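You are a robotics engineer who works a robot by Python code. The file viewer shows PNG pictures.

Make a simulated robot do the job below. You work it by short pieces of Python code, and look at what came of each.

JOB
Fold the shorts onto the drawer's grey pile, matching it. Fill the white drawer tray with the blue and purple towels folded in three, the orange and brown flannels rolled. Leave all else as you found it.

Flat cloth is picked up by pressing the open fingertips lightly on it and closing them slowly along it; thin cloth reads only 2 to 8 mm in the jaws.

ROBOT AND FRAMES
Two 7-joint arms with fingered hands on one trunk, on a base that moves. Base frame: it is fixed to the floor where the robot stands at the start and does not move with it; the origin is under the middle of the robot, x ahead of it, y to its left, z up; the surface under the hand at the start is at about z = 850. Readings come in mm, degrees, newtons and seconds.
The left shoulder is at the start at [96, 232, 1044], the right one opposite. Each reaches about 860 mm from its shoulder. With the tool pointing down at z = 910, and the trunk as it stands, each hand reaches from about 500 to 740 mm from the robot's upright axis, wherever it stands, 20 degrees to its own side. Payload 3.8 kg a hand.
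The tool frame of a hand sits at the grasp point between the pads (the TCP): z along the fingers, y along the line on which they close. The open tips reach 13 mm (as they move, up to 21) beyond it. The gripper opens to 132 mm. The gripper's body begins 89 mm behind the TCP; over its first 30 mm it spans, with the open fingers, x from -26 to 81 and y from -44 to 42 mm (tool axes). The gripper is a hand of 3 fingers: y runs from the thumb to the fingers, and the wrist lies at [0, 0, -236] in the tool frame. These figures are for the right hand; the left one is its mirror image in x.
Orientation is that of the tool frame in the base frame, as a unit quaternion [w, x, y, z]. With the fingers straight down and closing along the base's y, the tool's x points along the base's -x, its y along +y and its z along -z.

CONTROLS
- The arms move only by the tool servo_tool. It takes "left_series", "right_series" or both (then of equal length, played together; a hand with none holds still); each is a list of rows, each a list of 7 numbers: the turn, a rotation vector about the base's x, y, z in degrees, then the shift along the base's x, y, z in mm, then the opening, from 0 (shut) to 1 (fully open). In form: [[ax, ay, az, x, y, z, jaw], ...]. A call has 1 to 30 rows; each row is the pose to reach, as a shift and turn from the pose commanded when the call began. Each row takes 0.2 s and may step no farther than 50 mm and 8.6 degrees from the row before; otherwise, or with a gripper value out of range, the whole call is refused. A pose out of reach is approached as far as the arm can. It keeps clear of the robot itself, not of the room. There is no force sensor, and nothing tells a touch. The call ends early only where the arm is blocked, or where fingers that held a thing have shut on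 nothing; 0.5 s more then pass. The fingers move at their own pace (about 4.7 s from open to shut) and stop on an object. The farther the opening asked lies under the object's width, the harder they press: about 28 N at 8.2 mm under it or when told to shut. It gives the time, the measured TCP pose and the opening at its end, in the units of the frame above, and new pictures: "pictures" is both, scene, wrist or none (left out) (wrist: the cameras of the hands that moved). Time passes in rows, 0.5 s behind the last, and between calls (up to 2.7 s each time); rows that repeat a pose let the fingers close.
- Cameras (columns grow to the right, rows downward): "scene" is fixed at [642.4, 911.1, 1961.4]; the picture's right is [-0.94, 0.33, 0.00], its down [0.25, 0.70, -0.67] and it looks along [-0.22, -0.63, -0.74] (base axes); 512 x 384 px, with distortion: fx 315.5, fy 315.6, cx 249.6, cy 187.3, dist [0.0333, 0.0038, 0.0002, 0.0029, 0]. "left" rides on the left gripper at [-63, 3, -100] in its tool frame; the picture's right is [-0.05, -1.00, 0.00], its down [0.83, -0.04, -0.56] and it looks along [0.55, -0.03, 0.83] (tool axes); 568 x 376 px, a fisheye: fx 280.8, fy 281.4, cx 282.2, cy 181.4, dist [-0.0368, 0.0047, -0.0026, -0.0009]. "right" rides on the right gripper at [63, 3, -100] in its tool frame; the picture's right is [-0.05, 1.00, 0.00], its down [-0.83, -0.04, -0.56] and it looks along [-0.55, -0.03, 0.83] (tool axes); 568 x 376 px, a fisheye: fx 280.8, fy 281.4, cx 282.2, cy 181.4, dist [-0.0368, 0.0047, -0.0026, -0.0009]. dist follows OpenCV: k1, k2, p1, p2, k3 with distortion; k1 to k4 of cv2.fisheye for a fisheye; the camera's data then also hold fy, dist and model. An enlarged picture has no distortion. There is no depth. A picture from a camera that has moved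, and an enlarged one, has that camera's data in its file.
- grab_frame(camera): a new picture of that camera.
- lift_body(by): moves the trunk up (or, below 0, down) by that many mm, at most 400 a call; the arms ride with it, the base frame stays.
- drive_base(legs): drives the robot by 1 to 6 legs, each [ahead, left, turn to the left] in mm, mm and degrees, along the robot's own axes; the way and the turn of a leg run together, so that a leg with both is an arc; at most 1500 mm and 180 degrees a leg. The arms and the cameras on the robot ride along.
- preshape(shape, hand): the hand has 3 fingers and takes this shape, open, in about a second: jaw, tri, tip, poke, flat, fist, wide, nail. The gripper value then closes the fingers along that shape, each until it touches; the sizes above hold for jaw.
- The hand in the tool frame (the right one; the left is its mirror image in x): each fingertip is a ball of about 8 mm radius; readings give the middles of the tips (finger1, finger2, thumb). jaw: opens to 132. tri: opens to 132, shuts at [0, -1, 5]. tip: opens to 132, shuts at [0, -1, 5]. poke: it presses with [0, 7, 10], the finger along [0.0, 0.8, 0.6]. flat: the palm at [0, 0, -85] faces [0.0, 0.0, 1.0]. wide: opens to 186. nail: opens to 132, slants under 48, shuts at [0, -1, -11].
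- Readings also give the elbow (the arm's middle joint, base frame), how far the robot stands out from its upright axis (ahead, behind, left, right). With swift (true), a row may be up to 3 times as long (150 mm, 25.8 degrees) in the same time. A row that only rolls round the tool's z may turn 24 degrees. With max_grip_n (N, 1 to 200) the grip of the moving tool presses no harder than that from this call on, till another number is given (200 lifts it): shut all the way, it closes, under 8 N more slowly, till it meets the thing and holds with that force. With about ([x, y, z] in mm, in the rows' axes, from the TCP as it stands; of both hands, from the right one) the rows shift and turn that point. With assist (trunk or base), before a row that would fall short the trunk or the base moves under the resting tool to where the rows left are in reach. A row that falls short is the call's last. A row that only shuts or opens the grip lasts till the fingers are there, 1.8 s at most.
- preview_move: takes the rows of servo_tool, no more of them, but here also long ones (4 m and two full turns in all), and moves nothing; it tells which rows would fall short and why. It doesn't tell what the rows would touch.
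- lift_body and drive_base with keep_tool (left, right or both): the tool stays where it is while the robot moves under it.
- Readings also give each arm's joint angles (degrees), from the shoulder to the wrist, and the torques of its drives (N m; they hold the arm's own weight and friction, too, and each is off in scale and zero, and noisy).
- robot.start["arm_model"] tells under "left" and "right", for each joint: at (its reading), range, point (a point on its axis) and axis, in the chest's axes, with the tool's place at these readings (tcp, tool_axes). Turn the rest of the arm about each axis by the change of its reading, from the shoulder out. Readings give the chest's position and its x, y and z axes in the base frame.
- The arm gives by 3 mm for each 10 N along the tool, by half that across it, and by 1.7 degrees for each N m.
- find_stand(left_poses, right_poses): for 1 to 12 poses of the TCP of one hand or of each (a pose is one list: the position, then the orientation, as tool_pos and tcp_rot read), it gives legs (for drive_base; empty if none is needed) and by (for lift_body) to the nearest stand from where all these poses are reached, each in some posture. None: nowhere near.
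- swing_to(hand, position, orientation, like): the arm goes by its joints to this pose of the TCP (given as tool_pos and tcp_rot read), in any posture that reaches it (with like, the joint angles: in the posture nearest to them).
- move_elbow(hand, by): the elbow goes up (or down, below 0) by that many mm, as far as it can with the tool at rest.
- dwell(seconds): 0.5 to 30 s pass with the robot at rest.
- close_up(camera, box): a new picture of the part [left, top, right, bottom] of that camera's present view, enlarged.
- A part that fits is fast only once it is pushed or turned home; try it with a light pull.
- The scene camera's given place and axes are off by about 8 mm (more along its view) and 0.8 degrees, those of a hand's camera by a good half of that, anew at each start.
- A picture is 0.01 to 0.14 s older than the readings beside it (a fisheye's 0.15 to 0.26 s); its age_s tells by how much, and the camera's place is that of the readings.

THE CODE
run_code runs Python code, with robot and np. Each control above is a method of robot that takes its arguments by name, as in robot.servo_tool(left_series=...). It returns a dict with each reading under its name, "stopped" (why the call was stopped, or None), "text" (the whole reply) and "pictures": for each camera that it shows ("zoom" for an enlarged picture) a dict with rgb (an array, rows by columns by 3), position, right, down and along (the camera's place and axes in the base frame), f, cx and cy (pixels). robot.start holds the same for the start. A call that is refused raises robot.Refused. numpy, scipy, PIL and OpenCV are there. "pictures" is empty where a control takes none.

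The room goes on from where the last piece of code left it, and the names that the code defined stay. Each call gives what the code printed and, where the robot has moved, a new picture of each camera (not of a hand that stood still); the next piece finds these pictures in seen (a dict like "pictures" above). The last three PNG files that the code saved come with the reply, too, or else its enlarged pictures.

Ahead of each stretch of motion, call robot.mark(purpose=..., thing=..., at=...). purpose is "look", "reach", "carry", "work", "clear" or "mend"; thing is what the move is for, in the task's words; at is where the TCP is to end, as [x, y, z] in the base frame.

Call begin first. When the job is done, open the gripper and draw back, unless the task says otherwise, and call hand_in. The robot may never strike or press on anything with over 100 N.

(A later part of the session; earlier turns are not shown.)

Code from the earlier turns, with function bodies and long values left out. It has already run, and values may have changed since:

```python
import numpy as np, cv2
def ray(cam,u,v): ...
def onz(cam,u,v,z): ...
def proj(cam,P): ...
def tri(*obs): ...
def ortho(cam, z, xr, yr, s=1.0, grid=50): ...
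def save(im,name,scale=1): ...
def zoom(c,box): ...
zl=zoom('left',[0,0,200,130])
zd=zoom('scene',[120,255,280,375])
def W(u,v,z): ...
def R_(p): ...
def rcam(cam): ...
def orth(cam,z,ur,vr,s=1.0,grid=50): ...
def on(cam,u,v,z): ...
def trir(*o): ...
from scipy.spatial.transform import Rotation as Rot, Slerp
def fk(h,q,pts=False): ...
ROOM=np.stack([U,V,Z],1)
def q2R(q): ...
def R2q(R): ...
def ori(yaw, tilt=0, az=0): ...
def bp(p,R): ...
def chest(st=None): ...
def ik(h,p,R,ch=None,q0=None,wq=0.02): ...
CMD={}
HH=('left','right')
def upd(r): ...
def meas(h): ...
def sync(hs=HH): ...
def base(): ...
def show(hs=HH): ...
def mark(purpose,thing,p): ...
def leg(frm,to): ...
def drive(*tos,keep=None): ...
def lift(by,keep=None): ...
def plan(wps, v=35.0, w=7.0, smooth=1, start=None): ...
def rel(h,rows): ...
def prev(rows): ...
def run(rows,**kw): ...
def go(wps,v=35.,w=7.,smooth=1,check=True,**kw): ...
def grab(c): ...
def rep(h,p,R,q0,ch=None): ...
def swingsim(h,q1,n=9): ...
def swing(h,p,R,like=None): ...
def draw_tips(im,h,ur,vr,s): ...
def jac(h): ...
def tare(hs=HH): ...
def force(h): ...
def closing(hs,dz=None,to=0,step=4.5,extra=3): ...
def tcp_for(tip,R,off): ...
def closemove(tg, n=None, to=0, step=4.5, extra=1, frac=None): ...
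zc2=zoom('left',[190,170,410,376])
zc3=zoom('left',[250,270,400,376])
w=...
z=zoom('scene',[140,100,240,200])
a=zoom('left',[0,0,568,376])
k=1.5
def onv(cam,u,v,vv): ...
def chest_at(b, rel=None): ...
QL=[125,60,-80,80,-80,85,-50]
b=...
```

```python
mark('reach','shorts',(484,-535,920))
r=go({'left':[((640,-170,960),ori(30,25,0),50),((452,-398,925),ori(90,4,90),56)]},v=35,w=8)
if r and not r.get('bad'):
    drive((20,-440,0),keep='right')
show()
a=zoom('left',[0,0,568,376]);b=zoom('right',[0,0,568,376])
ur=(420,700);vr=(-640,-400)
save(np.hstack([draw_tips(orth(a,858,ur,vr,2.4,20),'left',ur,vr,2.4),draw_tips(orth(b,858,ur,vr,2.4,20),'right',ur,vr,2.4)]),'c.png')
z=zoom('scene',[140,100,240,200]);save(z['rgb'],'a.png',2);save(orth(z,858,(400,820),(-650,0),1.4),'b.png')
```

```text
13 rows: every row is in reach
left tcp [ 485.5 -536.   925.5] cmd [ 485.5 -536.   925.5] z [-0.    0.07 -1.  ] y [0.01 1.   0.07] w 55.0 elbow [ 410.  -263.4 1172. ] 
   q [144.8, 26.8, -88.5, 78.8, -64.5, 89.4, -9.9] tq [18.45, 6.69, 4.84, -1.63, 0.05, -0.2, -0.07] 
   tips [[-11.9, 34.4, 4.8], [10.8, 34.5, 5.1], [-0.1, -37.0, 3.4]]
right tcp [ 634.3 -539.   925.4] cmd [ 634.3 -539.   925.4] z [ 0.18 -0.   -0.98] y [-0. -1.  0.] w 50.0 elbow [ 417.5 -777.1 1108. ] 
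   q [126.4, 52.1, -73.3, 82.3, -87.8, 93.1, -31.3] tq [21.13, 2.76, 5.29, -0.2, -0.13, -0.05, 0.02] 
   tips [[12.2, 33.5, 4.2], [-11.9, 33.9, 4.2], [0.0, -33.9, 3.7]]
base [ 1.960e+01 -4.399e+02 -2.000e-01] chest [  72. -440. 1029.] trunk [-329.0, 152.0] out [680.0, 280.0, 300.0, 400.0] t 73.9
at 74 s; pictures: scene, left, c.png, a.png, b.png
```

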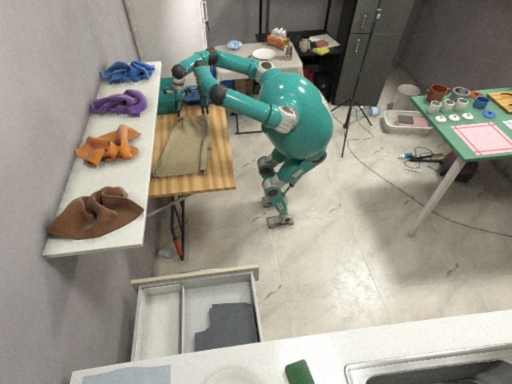

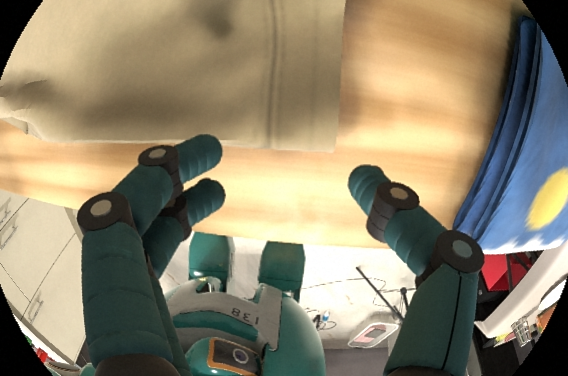

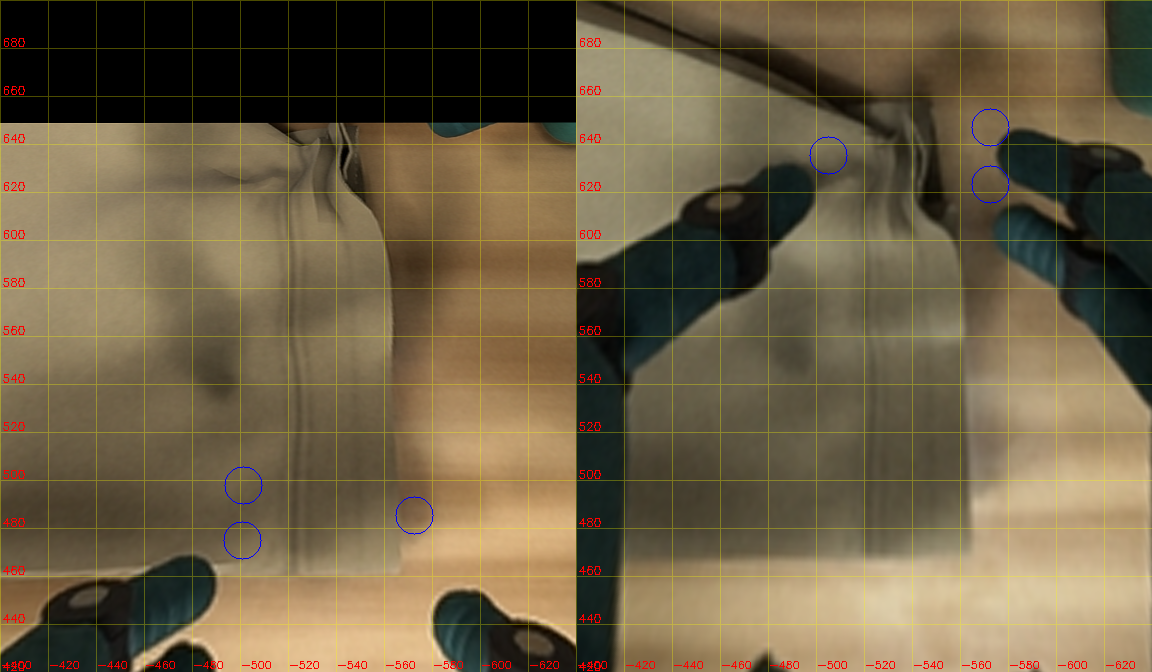

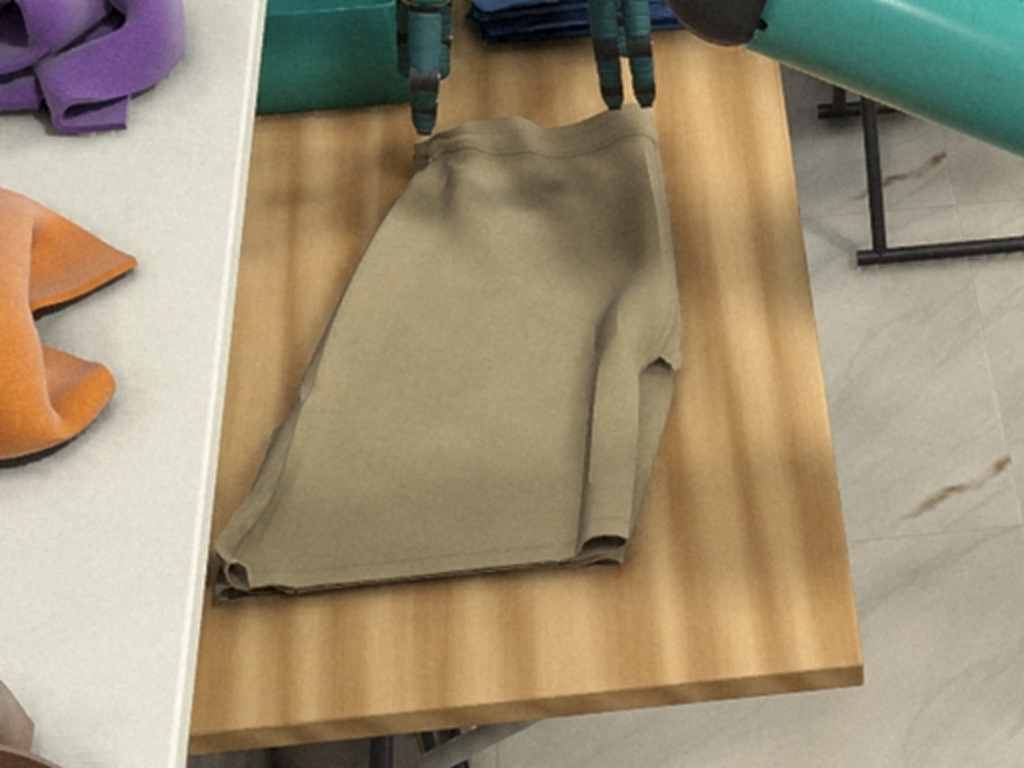

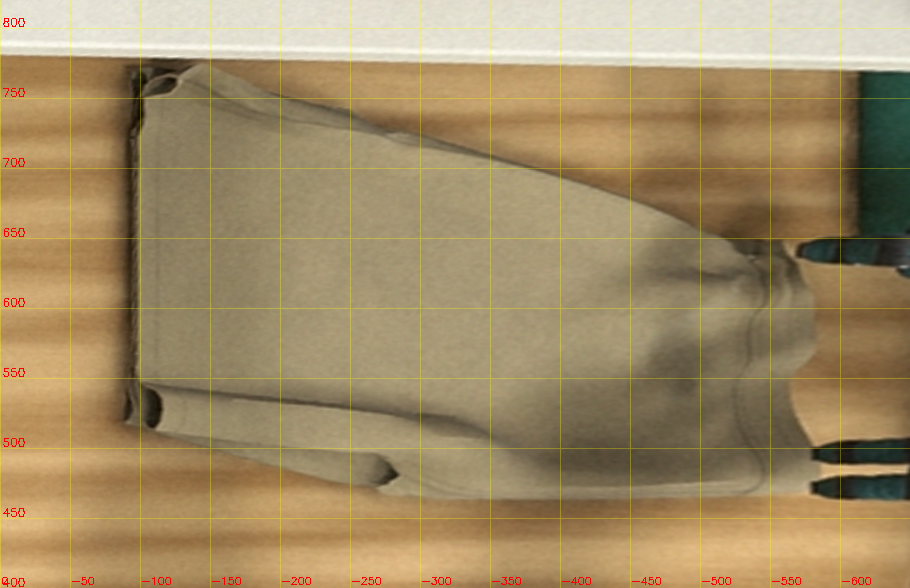

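```python
def tipoff(w,which): return np.array([0,-(9+w/2),4.0]) if which=='thumb' else np.array([0,8+w/2,4.8])
def pinch_pose(inner,az_in,w,outer,zo,t,lean=0,maxt=14):
    # inner: (u,v) of the inner tip; az_in: azimuth from outer to inner; outer: 'thumb'/'fingers'; zo: height of outer tip centre; t: stack thickness; lean about closing axis (toward az_in-90)
    d=17+w;tl=min(maxt,np.degrees(np.arcsin(np.clip(t/d,-1,1))))
    yaw=az_in if outer=='thumb' else az_in+180
    R=ori(yaw,tl,az_in)
    if lean: R=Rot.from_rotvec(np.array([np.cos(np.radians(az_in)),np.sin(np.radians(az_in)),0])*np.radians(-lean)).as_matrix()@R
    inn='fingers' if outer=='thumb' else 'thumb'
    a=R@tipoff(w,inn);b=R@tipoff(w,outer)
    low=abs(12*R[2,0]) if outer=='fingers' else 0
    return np.array([inner[0]-a[0],inner[1]-a[1],zo-b[2]+low]),R
def pinch_rows(P,step=4.0,extra=1,slide=0):
    # P[h]=dict(inner,az_in,outer,zo,t,lean)
    n=int(np.ceil(max(CMD[h][2] for h in P)/step));rows={}
    for h,d in P.items():
        w0=CMD[h][2];rows[h]=[]
        for i in range(n+extra):
            w=w0*max(0,1-(i+1)/n);we=max(w,d.get('wend',8))
            a=np.radians(d['az_in']);s=d.get('slide',0)*(w0-we)
            p,R=pinch_pose(np.array(d['inner'])-s*np.array([np.cos(a),np.sin(a)]),d['az_in'],we,d['outer'],d['zo'],d['t'],d.get('lean',0),d.get('maxt',14))
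            rows[h].append([p,R,w if w>10 else 0])
    return rows
def ppose(d,w,up=0):
    p,R=pinch_pose(d['inner'],d['az_in'],w,d['outer'],d['zo'],d['t'],d.get('lean',0),d.get('maxt',14));return p+[0,0,up],R,w
P={'left':dict(inner=(487,-501),az_in=90,outer='thumb',zo=856,t=5,lean=-2,slide=0.2),'right':dict(inner=(626,-497),az_in=90,outer='fingers',zo=859,t=5,lean=5,slide=0.2)}
for h in HH: print(ppose(P[h],58)[0].round(1),ppose(P[h],58)[1][:,2].round(2))
r=go({h:[ppose(P[h],58,18),ppose(P[h],58)+(3,)] for h in HH},v=15)
show()
```

```text
[ 487.1 -538.2  862.5] [-0.03  0.07 -1.  ]
[ 625.9 -535.2  867.3] [ 0.09  0.07 -0.99]
7 rows: every row is in reach
left tcp [ 487.4 -538.6  864.5] cmd [ 487.1 -538.2  862.5] z [-0.03  0.06 -1.  ] y [0.   1.   0.06] w 57.8 elbow [ 422.7 -266.3 1138.3] 
   q [139.0, 25.3, -90.7, 79.8, -67.8, 84.5, -9.1] tq [17.49, 5.16, 4.61, -0.44, 0.25, -0.28, 0.01] 
   tips [[-11.7, 36.8, 4.3], [12.5, 37.1, 5.3], [-0.5, -37.5, 4.0]]
right tcp [ 625.3 -535.6  869. ] cmd [ 625.9 -535.2  867.3] z [ 0.09  0.06 -0.99] y [ 0.01 -1.   -0.06] w 57.2 elbow [ 421.1 -784.6 1076.2] 
   q [119.9, 51.9, -72.9, 82.4, -86.1, 89.0, -33.0] tq [18.1, 2.73, 4.13, 0.07, 0.05, -0.27, 0.03] 
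   tips [[10.9, 36.4, 5.1], [-11.9, 37.0, 5.8], [0.1, -38.5, 4.3]]
base [ 1.96e+01 -4.40e+02 -2.00e-01] chest [  72. -440. 1029.] trunk [-329.0, 152.0] out [680.0, 280.0, 300.0, 410.0] t 75.7
at 76 s; pictures: scene, right, left
```

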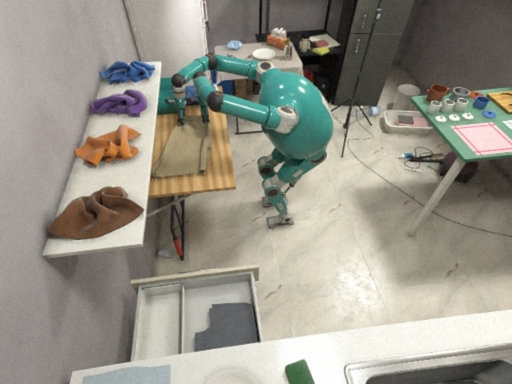

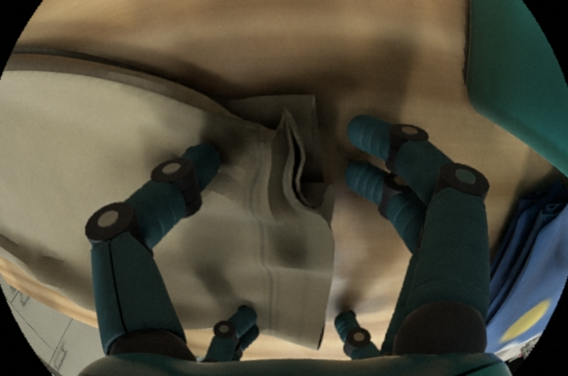

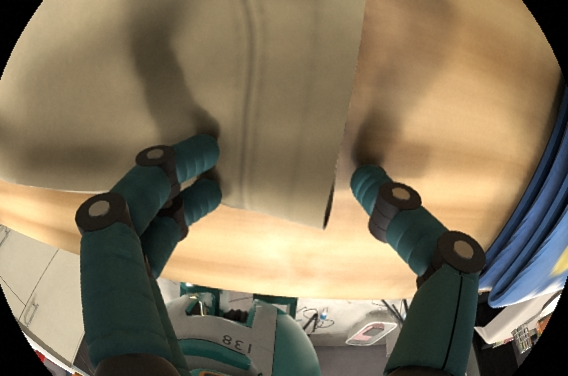

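```python
r=run(pinch_rows(P));show()
a=zoom('left',[184,90,384,290]);b=zoom('right',[184,60,384,260]);save(np.hstack([a['rgb'],b['rgb']]),'a.png',1.2)
z=zoom('scene',[165,95,225,140]);save(z['rgb'],'b.png',1.5)
```

```text
left tcp [ 487.1 -524.4  865.4] cmd [ 487.1 -523.7  862.5] z [-0.03  0.2  -0.98] y [0.   0.98 0.2 ] w 12.2 elbow [ 418.1 -285.2 1139.9] 
   q [140.3, 22.0, -92.7, 75.8, -66.9, 90.9, -10.0] tq [16.43, 5.4, 3.36, -0.33, 0.4, -0.21, -0.09] 
   tips [[-11.6, 9.0, 3.1], [11.7, 9.6, 2.7], [0.2, -5.9, -0.1]]
right tcp [ 625.6 -521.5  867.5] cmd [ 625.9 -520.5  867.1] z [ 0.09  0.2  -0.98] y [ 0.02 -0.98 -0.2 ] w 10.2 elbow [ 416.8 -798.6 1064. ] 
   q [116.7, 53.8, -69.4, 83.5, -83.5, 83.7, -34.5] tq [20.27, 2.62, 5.05, -0.23, -0.1, -0.79, -0.03] 
   tips [[11.5, 8.1, 3.3], [-12.1, 8.7, 1.8], [-0.5, -5.8, -0.2]]
base [ 1.96e+01 -4.40e+02 -2.00e-01] chest [  72. -441. 1029.] trunk [-329.0, 152.0] out [680.0, 280.0, 300.0, 420.0] t 79.0
at 79 s; pictures: scene, right, left, a.png, b.png
```

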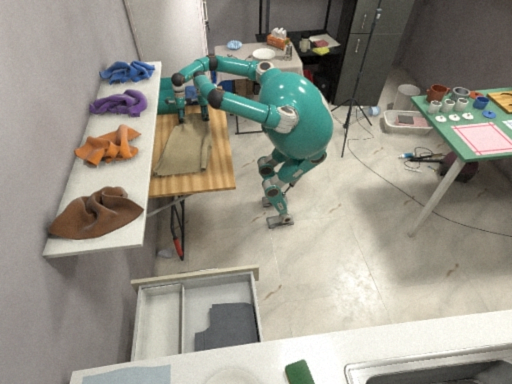

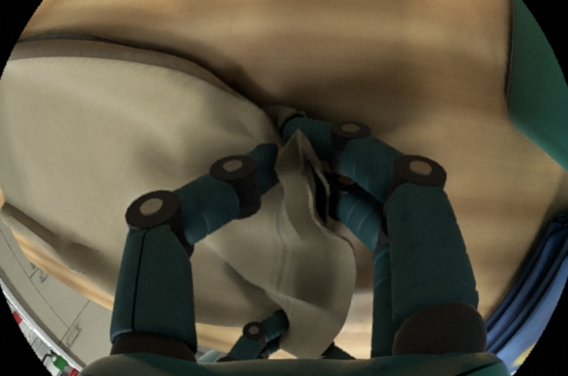

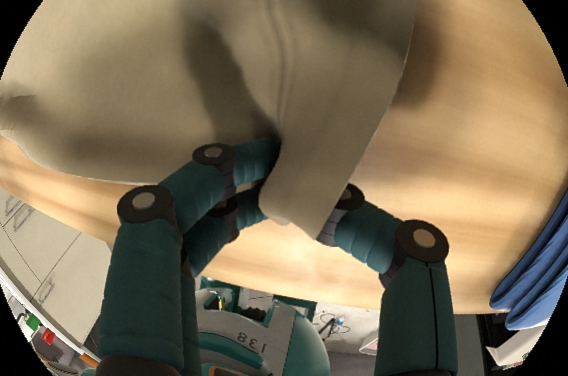

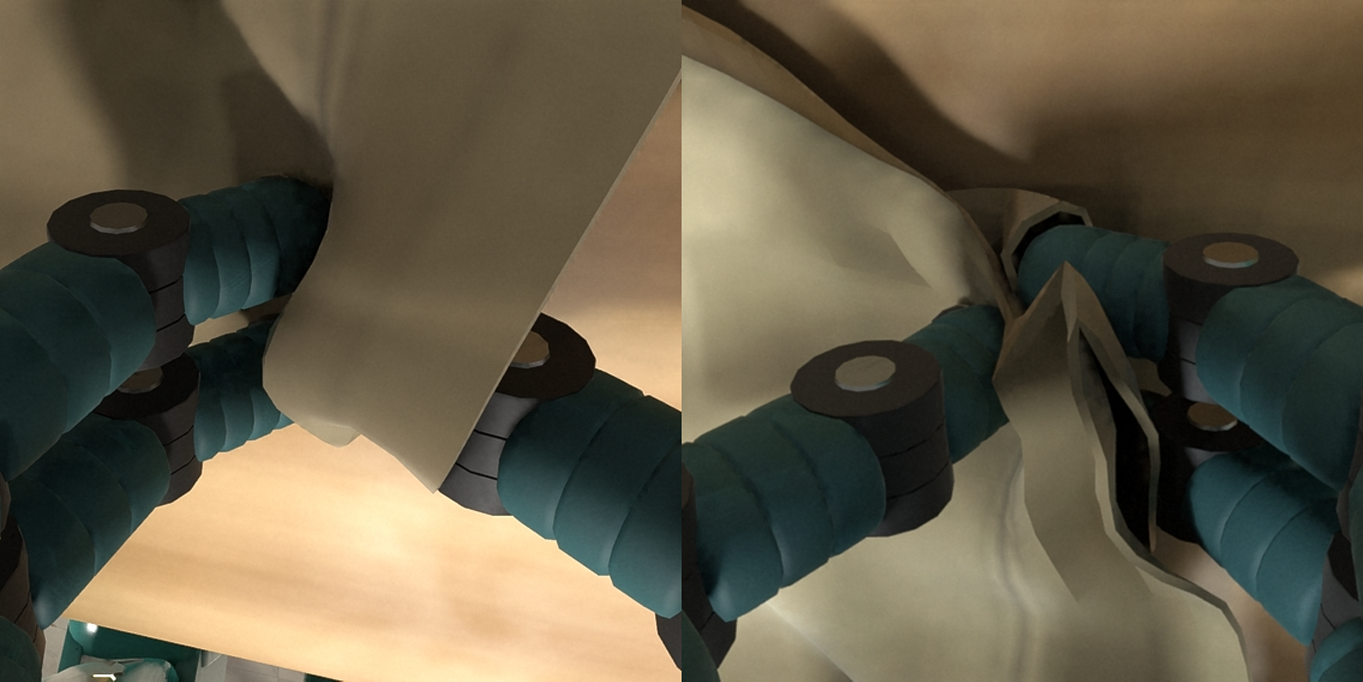

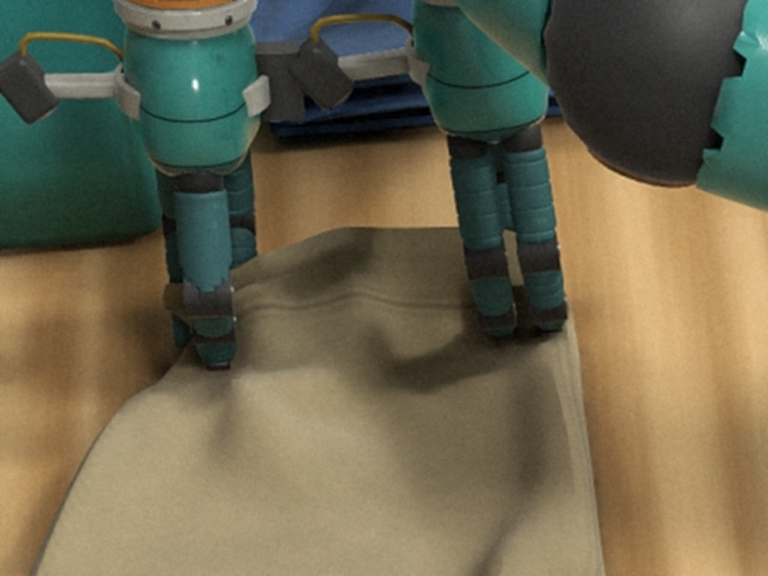

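```python
mark('work','shorts',(487,-55,885))
def oriL(yaw,tv,tu=0):
    # tv: fingers point toward +v by tv deg; tu: toward +u by tu deg
    return Rot.from_euler('y',-tu,degrees=True).as_matrix()@Rot.from_euler('x',tv,degrees=True).as_matrix()@ori(yaw)
print(oriL(90,10,5)[:,2])
w={'left':[((485,-505,915),oriL(90,12,-2),None),((484,-465,985),oriL(90,8,-2),None),((484,-420,1030),oriL(90,4,-2),None)],
   'right':[((626,-502,917),oriL(-90,12,5),None),((626,-462,987),oriL(-90,8,6),None),((626,-417,1032),oriL(-90,4,6),None)]}
r=go(w,v=22);show()
z=zoom('scene',[140,80,250,190]);save(z['rgb'],'a.png',2)
```

```text
[ 0.08583165  0.17364818 -0.98106026]
10 rows: every row is in reach
left tcp [ 484.4 -420.5 1030.2] cmd [ 484. -420. 1030.] z [-0.04  0.07 -1.  ] y [0.   1.   0.07] w 10.2 elbow [ 388.9 -161.6 1214.9] 
   q [149.7, 46.1, -83.8, 86.8, -57.9, 101.3, -15.7] tq [18.63, 3.25, 5.33, -1.95, 0.67, -0.13, -0.11] 
   tips [[-12.2, 8.8, 3.7], [11.7, 9.6, 2.7], [0.2, -5.9, -0.1]]
right tcp [ 625.7 -418.6 1026.6] cmd [ 626. -417. 1032.] z [ 0.09  0.08 -0.99] y [-0.   -1.   -0.08] w 8.2 elbow [ 418.9 -649.5 1157. ] 
   q [139.3, 31.2, -69.7, 52.5, -80.9, 102.5, -35.1] tq [29.72, 4.2, 5.5, -1.76, -1.27, -1.73, -0.42] 
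   tips [[11.5, 8.1, 3.3], [-11.7, 6.6, 2.6], [-0.5, -6.2, 1.2]]
base [ 1.96e+01 -4.40e+02 -3.00e-01] chest [  73. -441. 1029.] trunk [-329.0, 152.0] out [680.0, 280.0, 340.0, 300.0] t 81.5
at 82 s; pictures: scene, right, left, a.png
```

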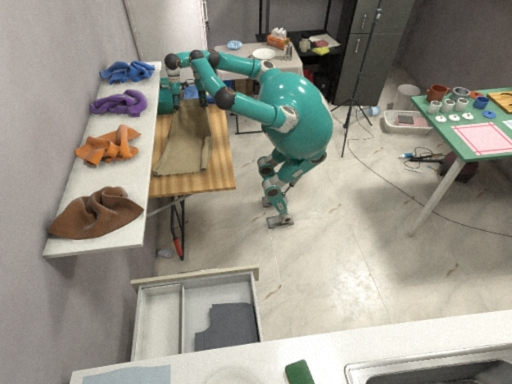

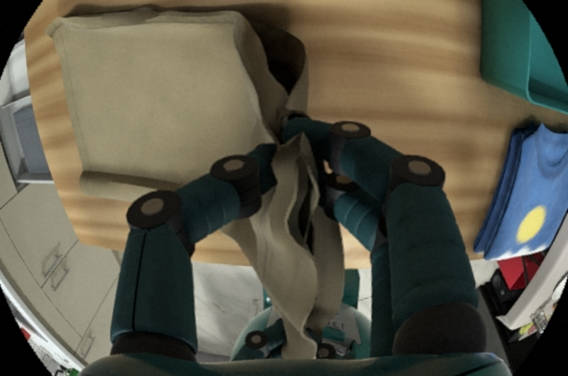

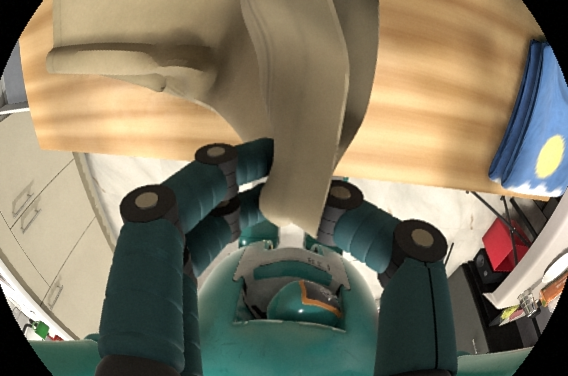

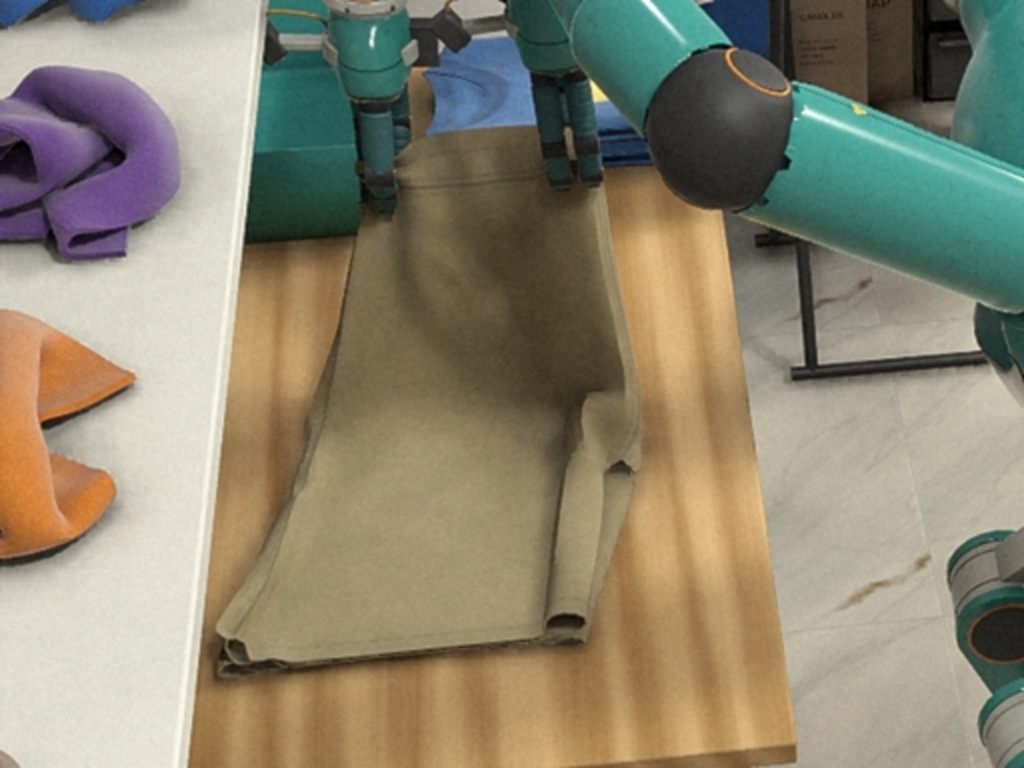

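```python
w={'left':[((474,-425,1002),oriL(90,4,2),None,2)],
   'right':[((616,-422,1004),oriL(-90,4,10),None,2)]}
r=go(w,v=22);show()
a=zoom('right',[0,0,568,376]);save(a['rgb'],'b.png',1.5)
z=zoom('scene',[140,40,230,130]);save(z['rgb'],'a.png',2)
```

```text
2 rows: every row is in reach
left tcp [ 474.6 -425.1 1001.8] cmd [ 474. -425. 1002.] z [ 0.03  0.06 -1.  ] y [-0.    1.    0.06] w 10.2 elbow [ 387.1 -152.7 1215. ] 
   q [149.6, 47.6, -85.5, 95.5, -61.1, 94.8, -10.4] tq [17.04, 4.21, 5.72, -1.04, 0.65, -0.28, -0.09] 
   tips [[-12.2, 8.8, 3.7], [11.7, 9.6, 2.7], [0.2, -5.9, -0.1]]
right tcp [ 615.3 -422.  1004.1] cmd [ 616. -422. 1004.] z [ 0.17  0.07 -0.98] y [ 0.01 -1.   -0.07] w 8.2 elbow [ 423.8 -681.1 1148. ] 
   q [136.4, 36.5, -70.2, 67.4, -83.6, 97.9, -28.0] tq [20.8, 3.53, 4.76, -1.18, -0.5, -0.67, 0.0] 
   tips [[11.5, 8.1, 3.3], [-11.7, 6.6, 2.6], [-0.5, -6.2, 1.2]]
base [ 1.97e+01 -4.40e+02 -2.00e-01] chest [  72. -440. 1030.] trunk [-329.0, 152.0] out [660.0, 280.0, 340.0, 310.0] t 82.6
at 83 s; pictures: scene, right, left, b.png, a.png
```

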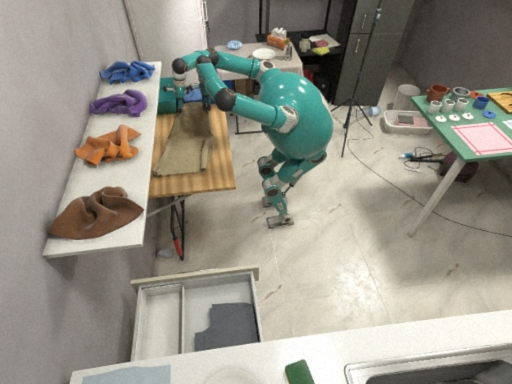

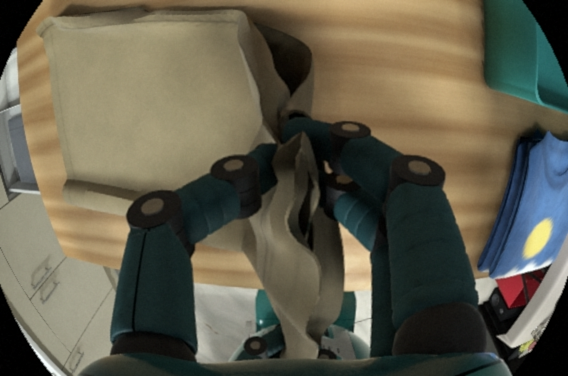

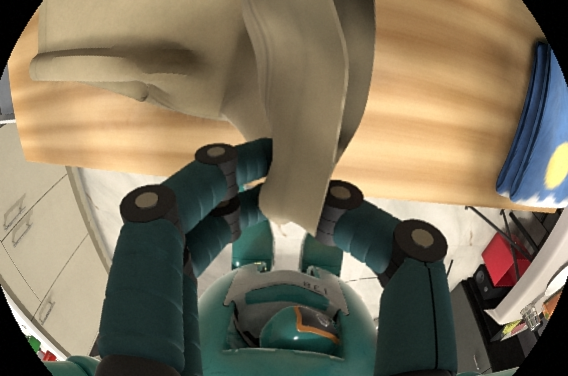

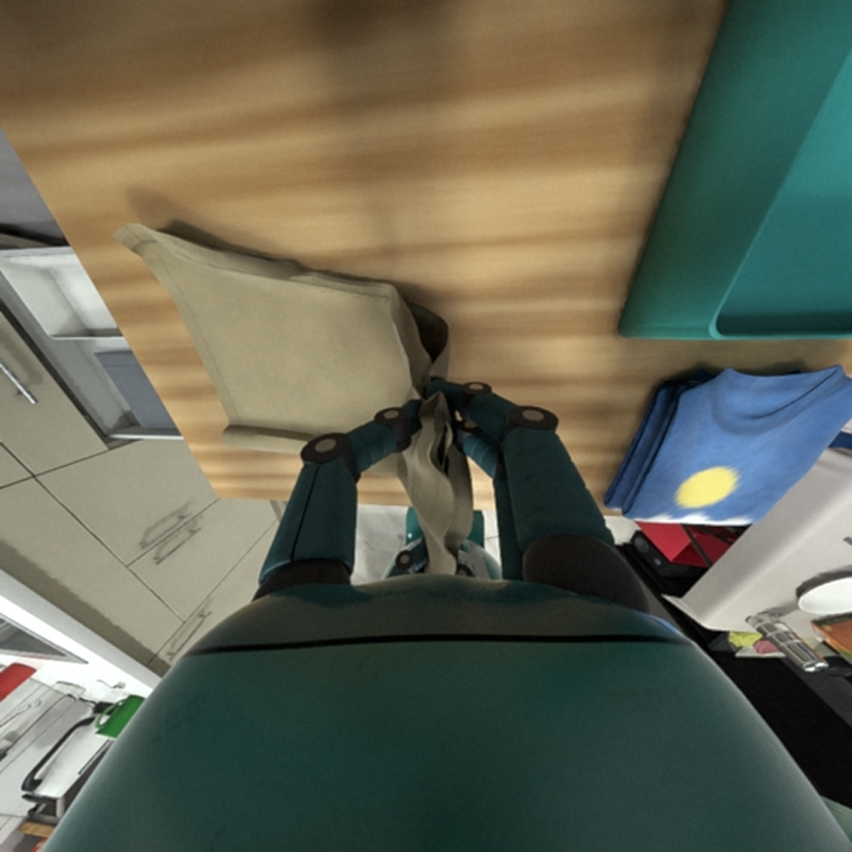

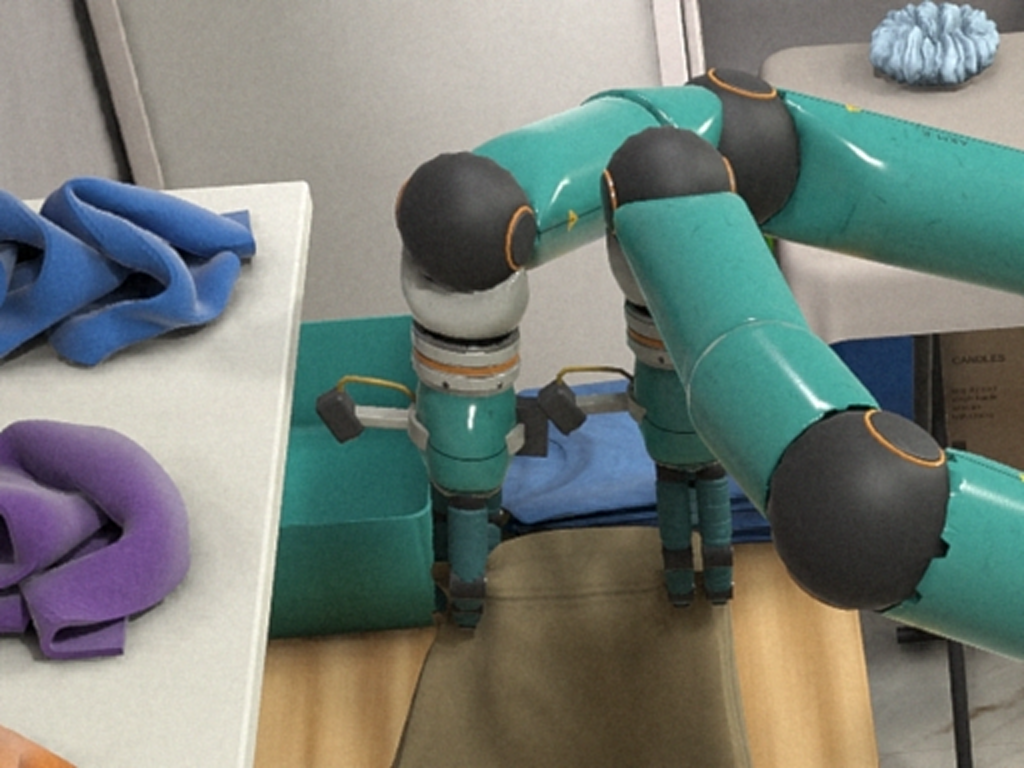

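```python
drive((18,-165,0));show()
z=zoom('scene',[140,100,250,210]);save(z['rgb'],'a.png',2)
a=zoom('right',[0,0,568,376]);save(orth(a,858,(400,820),(-500,0),1.5),'b.png')
```

```text
left tcp [ 471.7 -151.  1001.7] cmd [ 471.7 -151.  1001.7] z [ 0.03  0.06 -1.  ] y [-0.    1.    0.06] w 10.2 elbow [ 385.   121.5 1214. ] 
   q [149.6, 47.7, -85.5, 95.6, -61.1, 94.7, -10.4] tq [17.59, 2.92, 4.73, -1.71, 0.48, -0.22, -0.14] 
   tips [[-12.2, 8.8, 3.7], [11.7, 9.6, 2.7], [0.2, -5.9, -0.1]]
right tcp [ 612.9 -148.4 1004. ] cmd [ 612.9 -148.4 1004. ] z [ 0.17  0.07 -0.98] y [ 0.01 -1.   -0.07] w 8.2 elbow [ 422.1 -407.8 1147.2] 
   q [136.4, 36.5, -70.1, 67.4, -83.5, 97.9, -28.0] tq [21.42, 3.59, 4.6, -1.54, -0.6, -0.64, -0.04] 
   tips [[11.5, 8.1, 3.3], [-11.7, 6.6, 2.6], [-0.5, -6.2, 1.2]]
base [  18.3 -167.5    0. ] chest [  70. -167. 1029.] trunk [-330.0, 152.0] out [660.0, 280.0, 350.0, 310.0] t 86.2
at 86 s; pictures: scene, right, left, a.png, b.png
```

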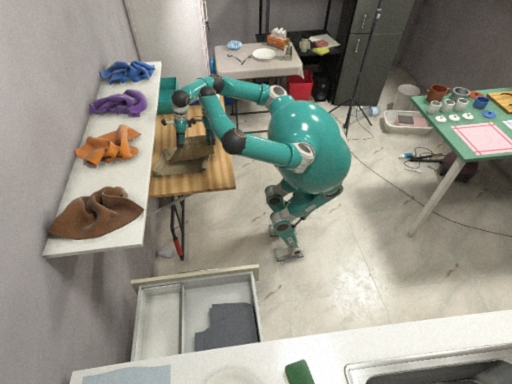

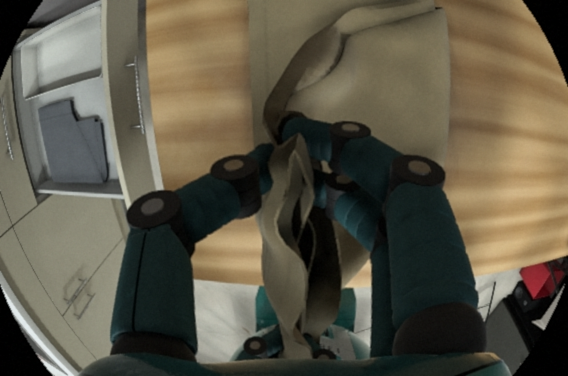

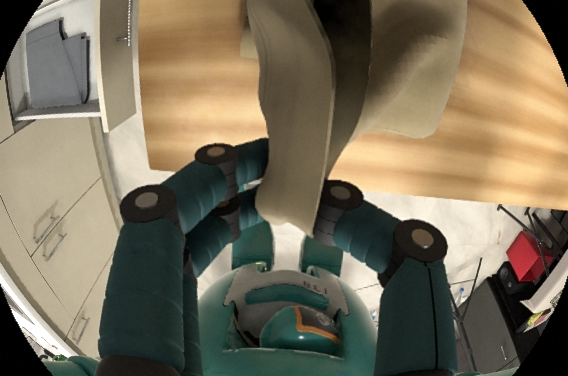

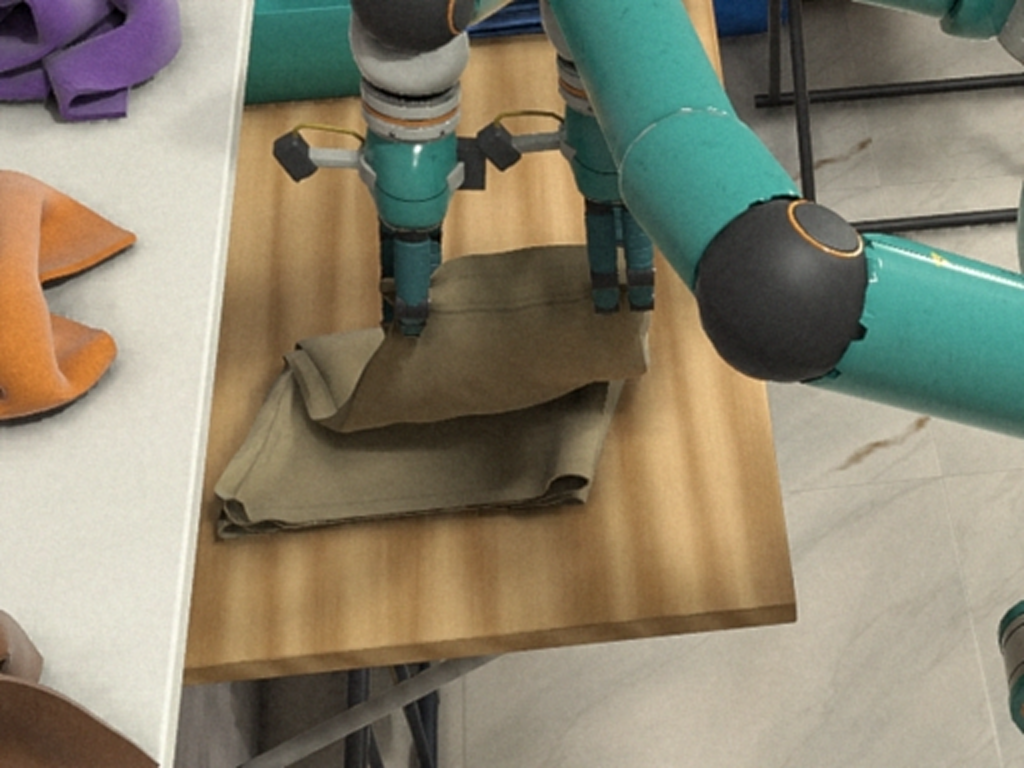

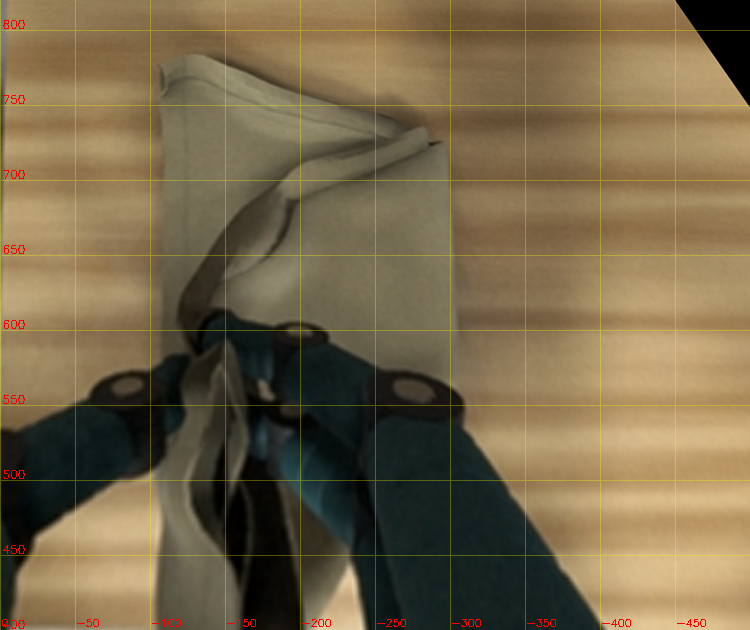

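```python
drive((62,-150,14),keep='both')
w={'left':[((480,-110,975),oriL(90,-8,0),None),((484,-82,925),oriL(90,-20,-2),None),((485,-68,884),oriL(90,-28,-2),None)],
   'right':[((624,-108,977),oriL(-90,-8,8),None),((629,-80,927),oriL(-90,-20,5),None),((630,-66,887),oriL(-90,-28,4),None)]}
r=go(w,v=18);show()
z=zoom('scene',[140,110,240,210]);save(z['rgb'],'a.png',2)
a=zoom('right',[0,0,568,376]);b=zoom('left',[0,0,568,376]);save(np.hstack([orth(a,864,(400,820),(-380,40),1.5),orth(b,864,(400,820),(-380,40),1.5)]),'b.png')
```

```text
10 rows: every row is in reach
left tcp [485.5 -67.1 883.9] cmd [485. -68. 884.] z [-0.03 -0.47 -0.88] y [-0.02  0.88 -0.47] w 9.5 elbow [ 346.2  305.5 1095.9] 
   q [123.2, 58.6, -77.4, 111.6, -65.5, 63.4, -26.5] tq [17.42, 3.57, 5.63, 0.74, 0.57, -0.42, -0.05] 
   tips [[-12.0, 7.7, 3.0], [11.5, 8.0, 2.8], [0.2, -5.9, -0.1]]
right tcp [629.3 -65.4 887.1] cmd [630. -66. 887.] z [ 0.06 -0.47 -0.88] y [-0.03 -0.88  0.47] w 6.0 elbow [ 497.9 -227.7 1133. ] 
   q [139.1, 26.0, -101.6, 59.9, -73.4, 105.3, -17.9] tq [21.78, 4.08, 2.92, -2.96, -0.79, 0.1, 0.02] 
   tips [[12.6, 8.3, 3.9], [-11.7, 6.6, 2.6], [0.2, -5.5, 1.3]]
base [  64.9 -154.6   14.1] chest [ 112. -137. 1028.] trunk [-329.0, 152.0] out [660.0, 280.0, 430.0, 300.0] t 91.3
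at 91 s; pictures: scene, right, left, a.png, b.png
```

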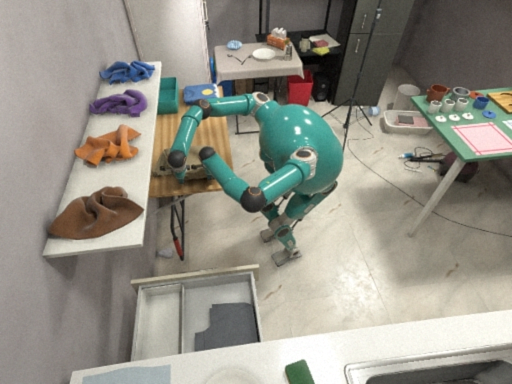

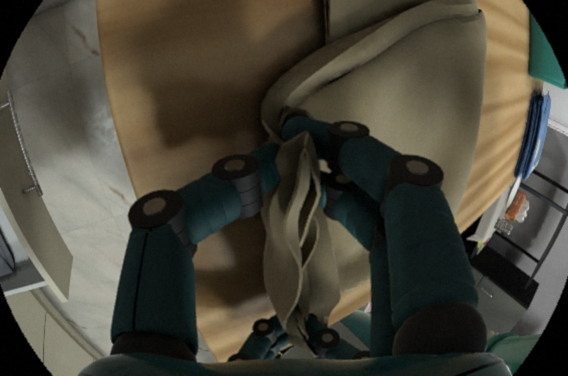

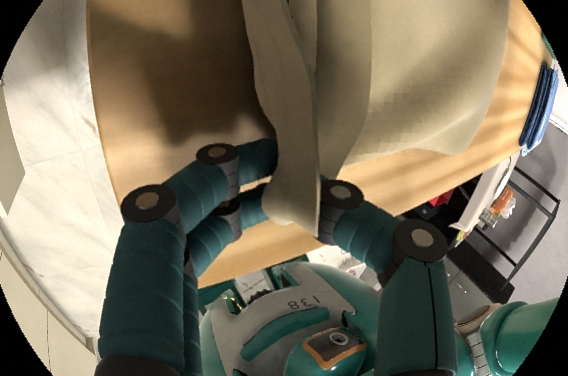

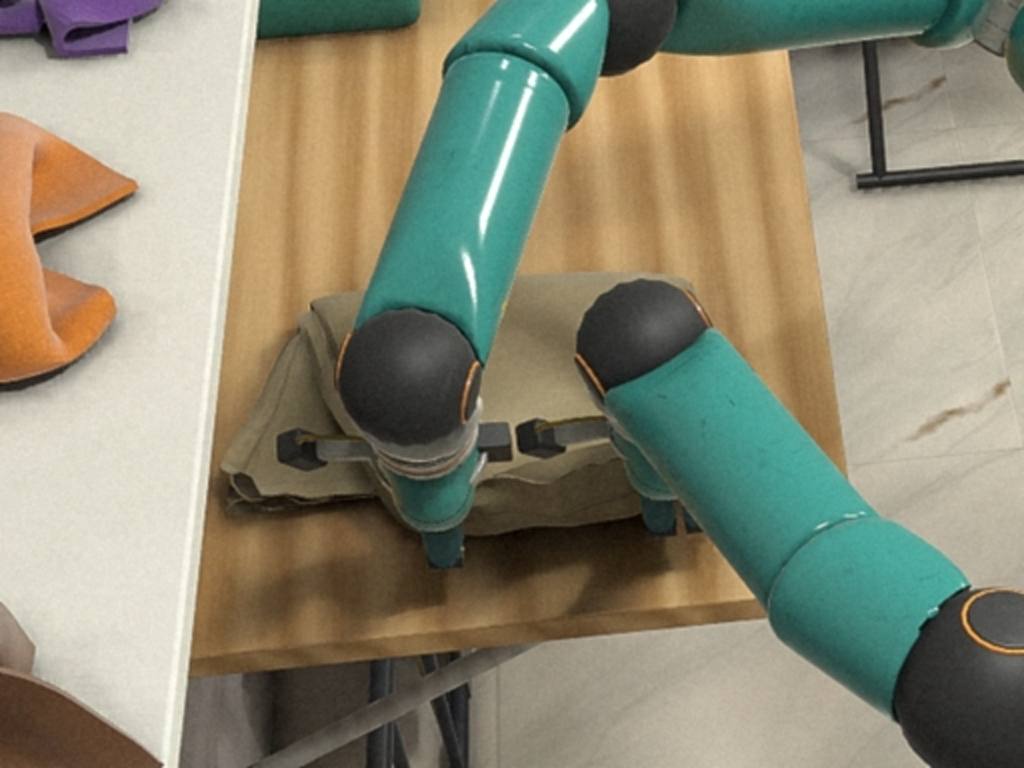

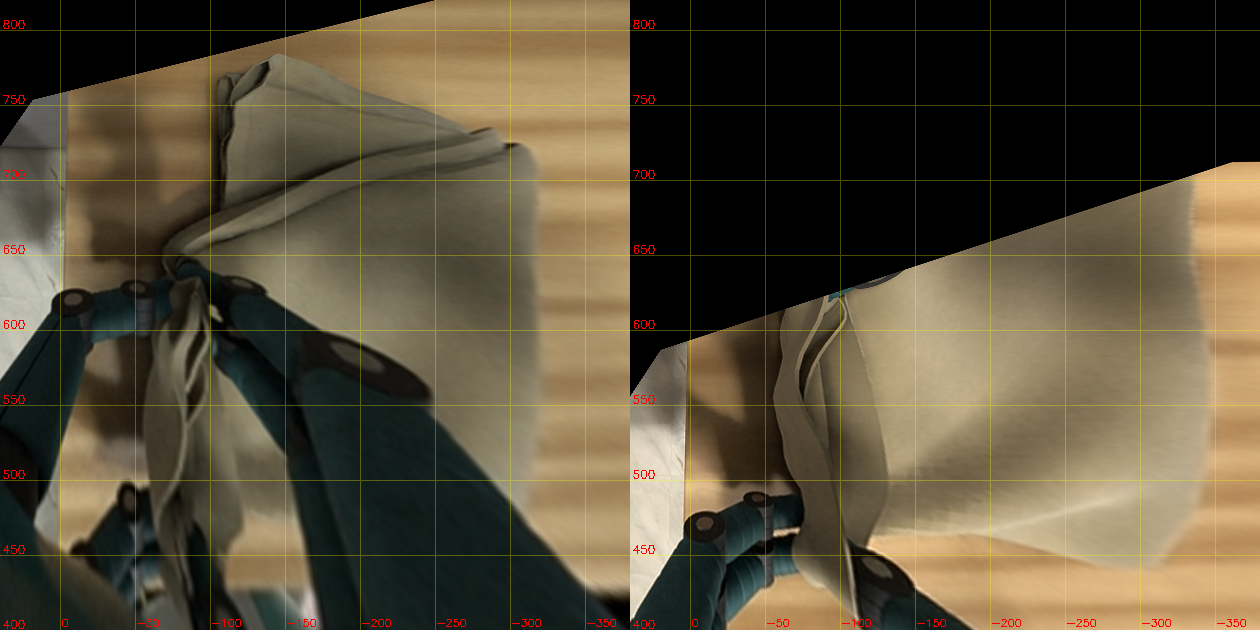

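```python
mark('clear','shorts',(485,-20,930))
def wp_tip(tip,R,w,which,n=1): return (np.array(tip,float)-R@tipoff(w,which),R,w,n)
w={'left':[wp_tip((485,-77,886),oriL(90,-24,-2),24,'thumb',3),wp_tip((485,-57,883),oriL(90,-10,-2),34,'thumb',3),wp_tip((485,-42,870),oriL(90,0,-2),40,'thumb',3),wp_tip((485,-38,890),oriL(90,0,-2),46,'thumb',2),((485,-40,940),oriL(90,2,-2),56)],
   'right':[wp_tip((630,-76,889),oriL(-90,-24,4),24,'fingers',3),wp_tip((630,-58,886),oriL(-90,-10,4),34,'fingers',3),wp_tip((630,-44,874),oriL(-90,0,4),40,'fingers',3),wp_tip((630,-42,894),oriL(-90,0,5),46,'fingers',2),((632,-45,942),oriL(-90,2,8),56)]}
r=go(w,v=18);show()
z=zoom('scene',[140,110,240,210]);save(z['rgb'],'a.png',2)
a=zoom('right',[0,0,568,376]);b=zoom('left',[0,0,568,376]);save(np.hstack([orth(a,864,(400,820),(-380,40),1.5),orth(b,864,(400,820),(-380,40),1.5)]),'b.png')
```

```text
15 rows: every row is in reach
left tcp [485.1 -40.2 940.4] cmd [485. -40. 940.] z [-0.04  0.03 -1.  ] y [0.   1.   0.03] w 55.2 elbow [ 368.9  223.5 1174.9] 
   q [141.2, 46.1, -83.1, 100.8, -64.7, 90.7, -19.5] tq [16.83, 5.16, 5.14, -1.3, 0.12, -0.3, -0.13] 
   tips [[-11.9, 35.9, 4.7], [11.4, 35.9, 5.3], [-0.2, -37.4, 4.4]]
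right tcp [632.1 -44.1 941.8] cmd [632. -45. 942.] z [ 0.14  0.03 -0.99] y [ 0.   -1.   -0.03] w 55.2 elbow [ 510.8 -338.1 1168. ] 
   q [140.4, 46.5, -89.8, 82.1, -73.8, 85.8, -11.7] tq [20.67, 1.83, 5.04, -2.67, -0.05, 0.01, -0.12] 
   tips [[11.8, 36.0, 5.1], [-12.2, 36.8, 5.0], [-0.1, -36.7, 4.0]]
base [  64.9 -154.6   14.2] chest [ 112. -137. 1030.] trunk [-329.0, 152.0] out [640.0, 280.0, 340.0, 360.0] t 94.8
at 95 s; pictures: scene, right, left, a.png, b.png
```

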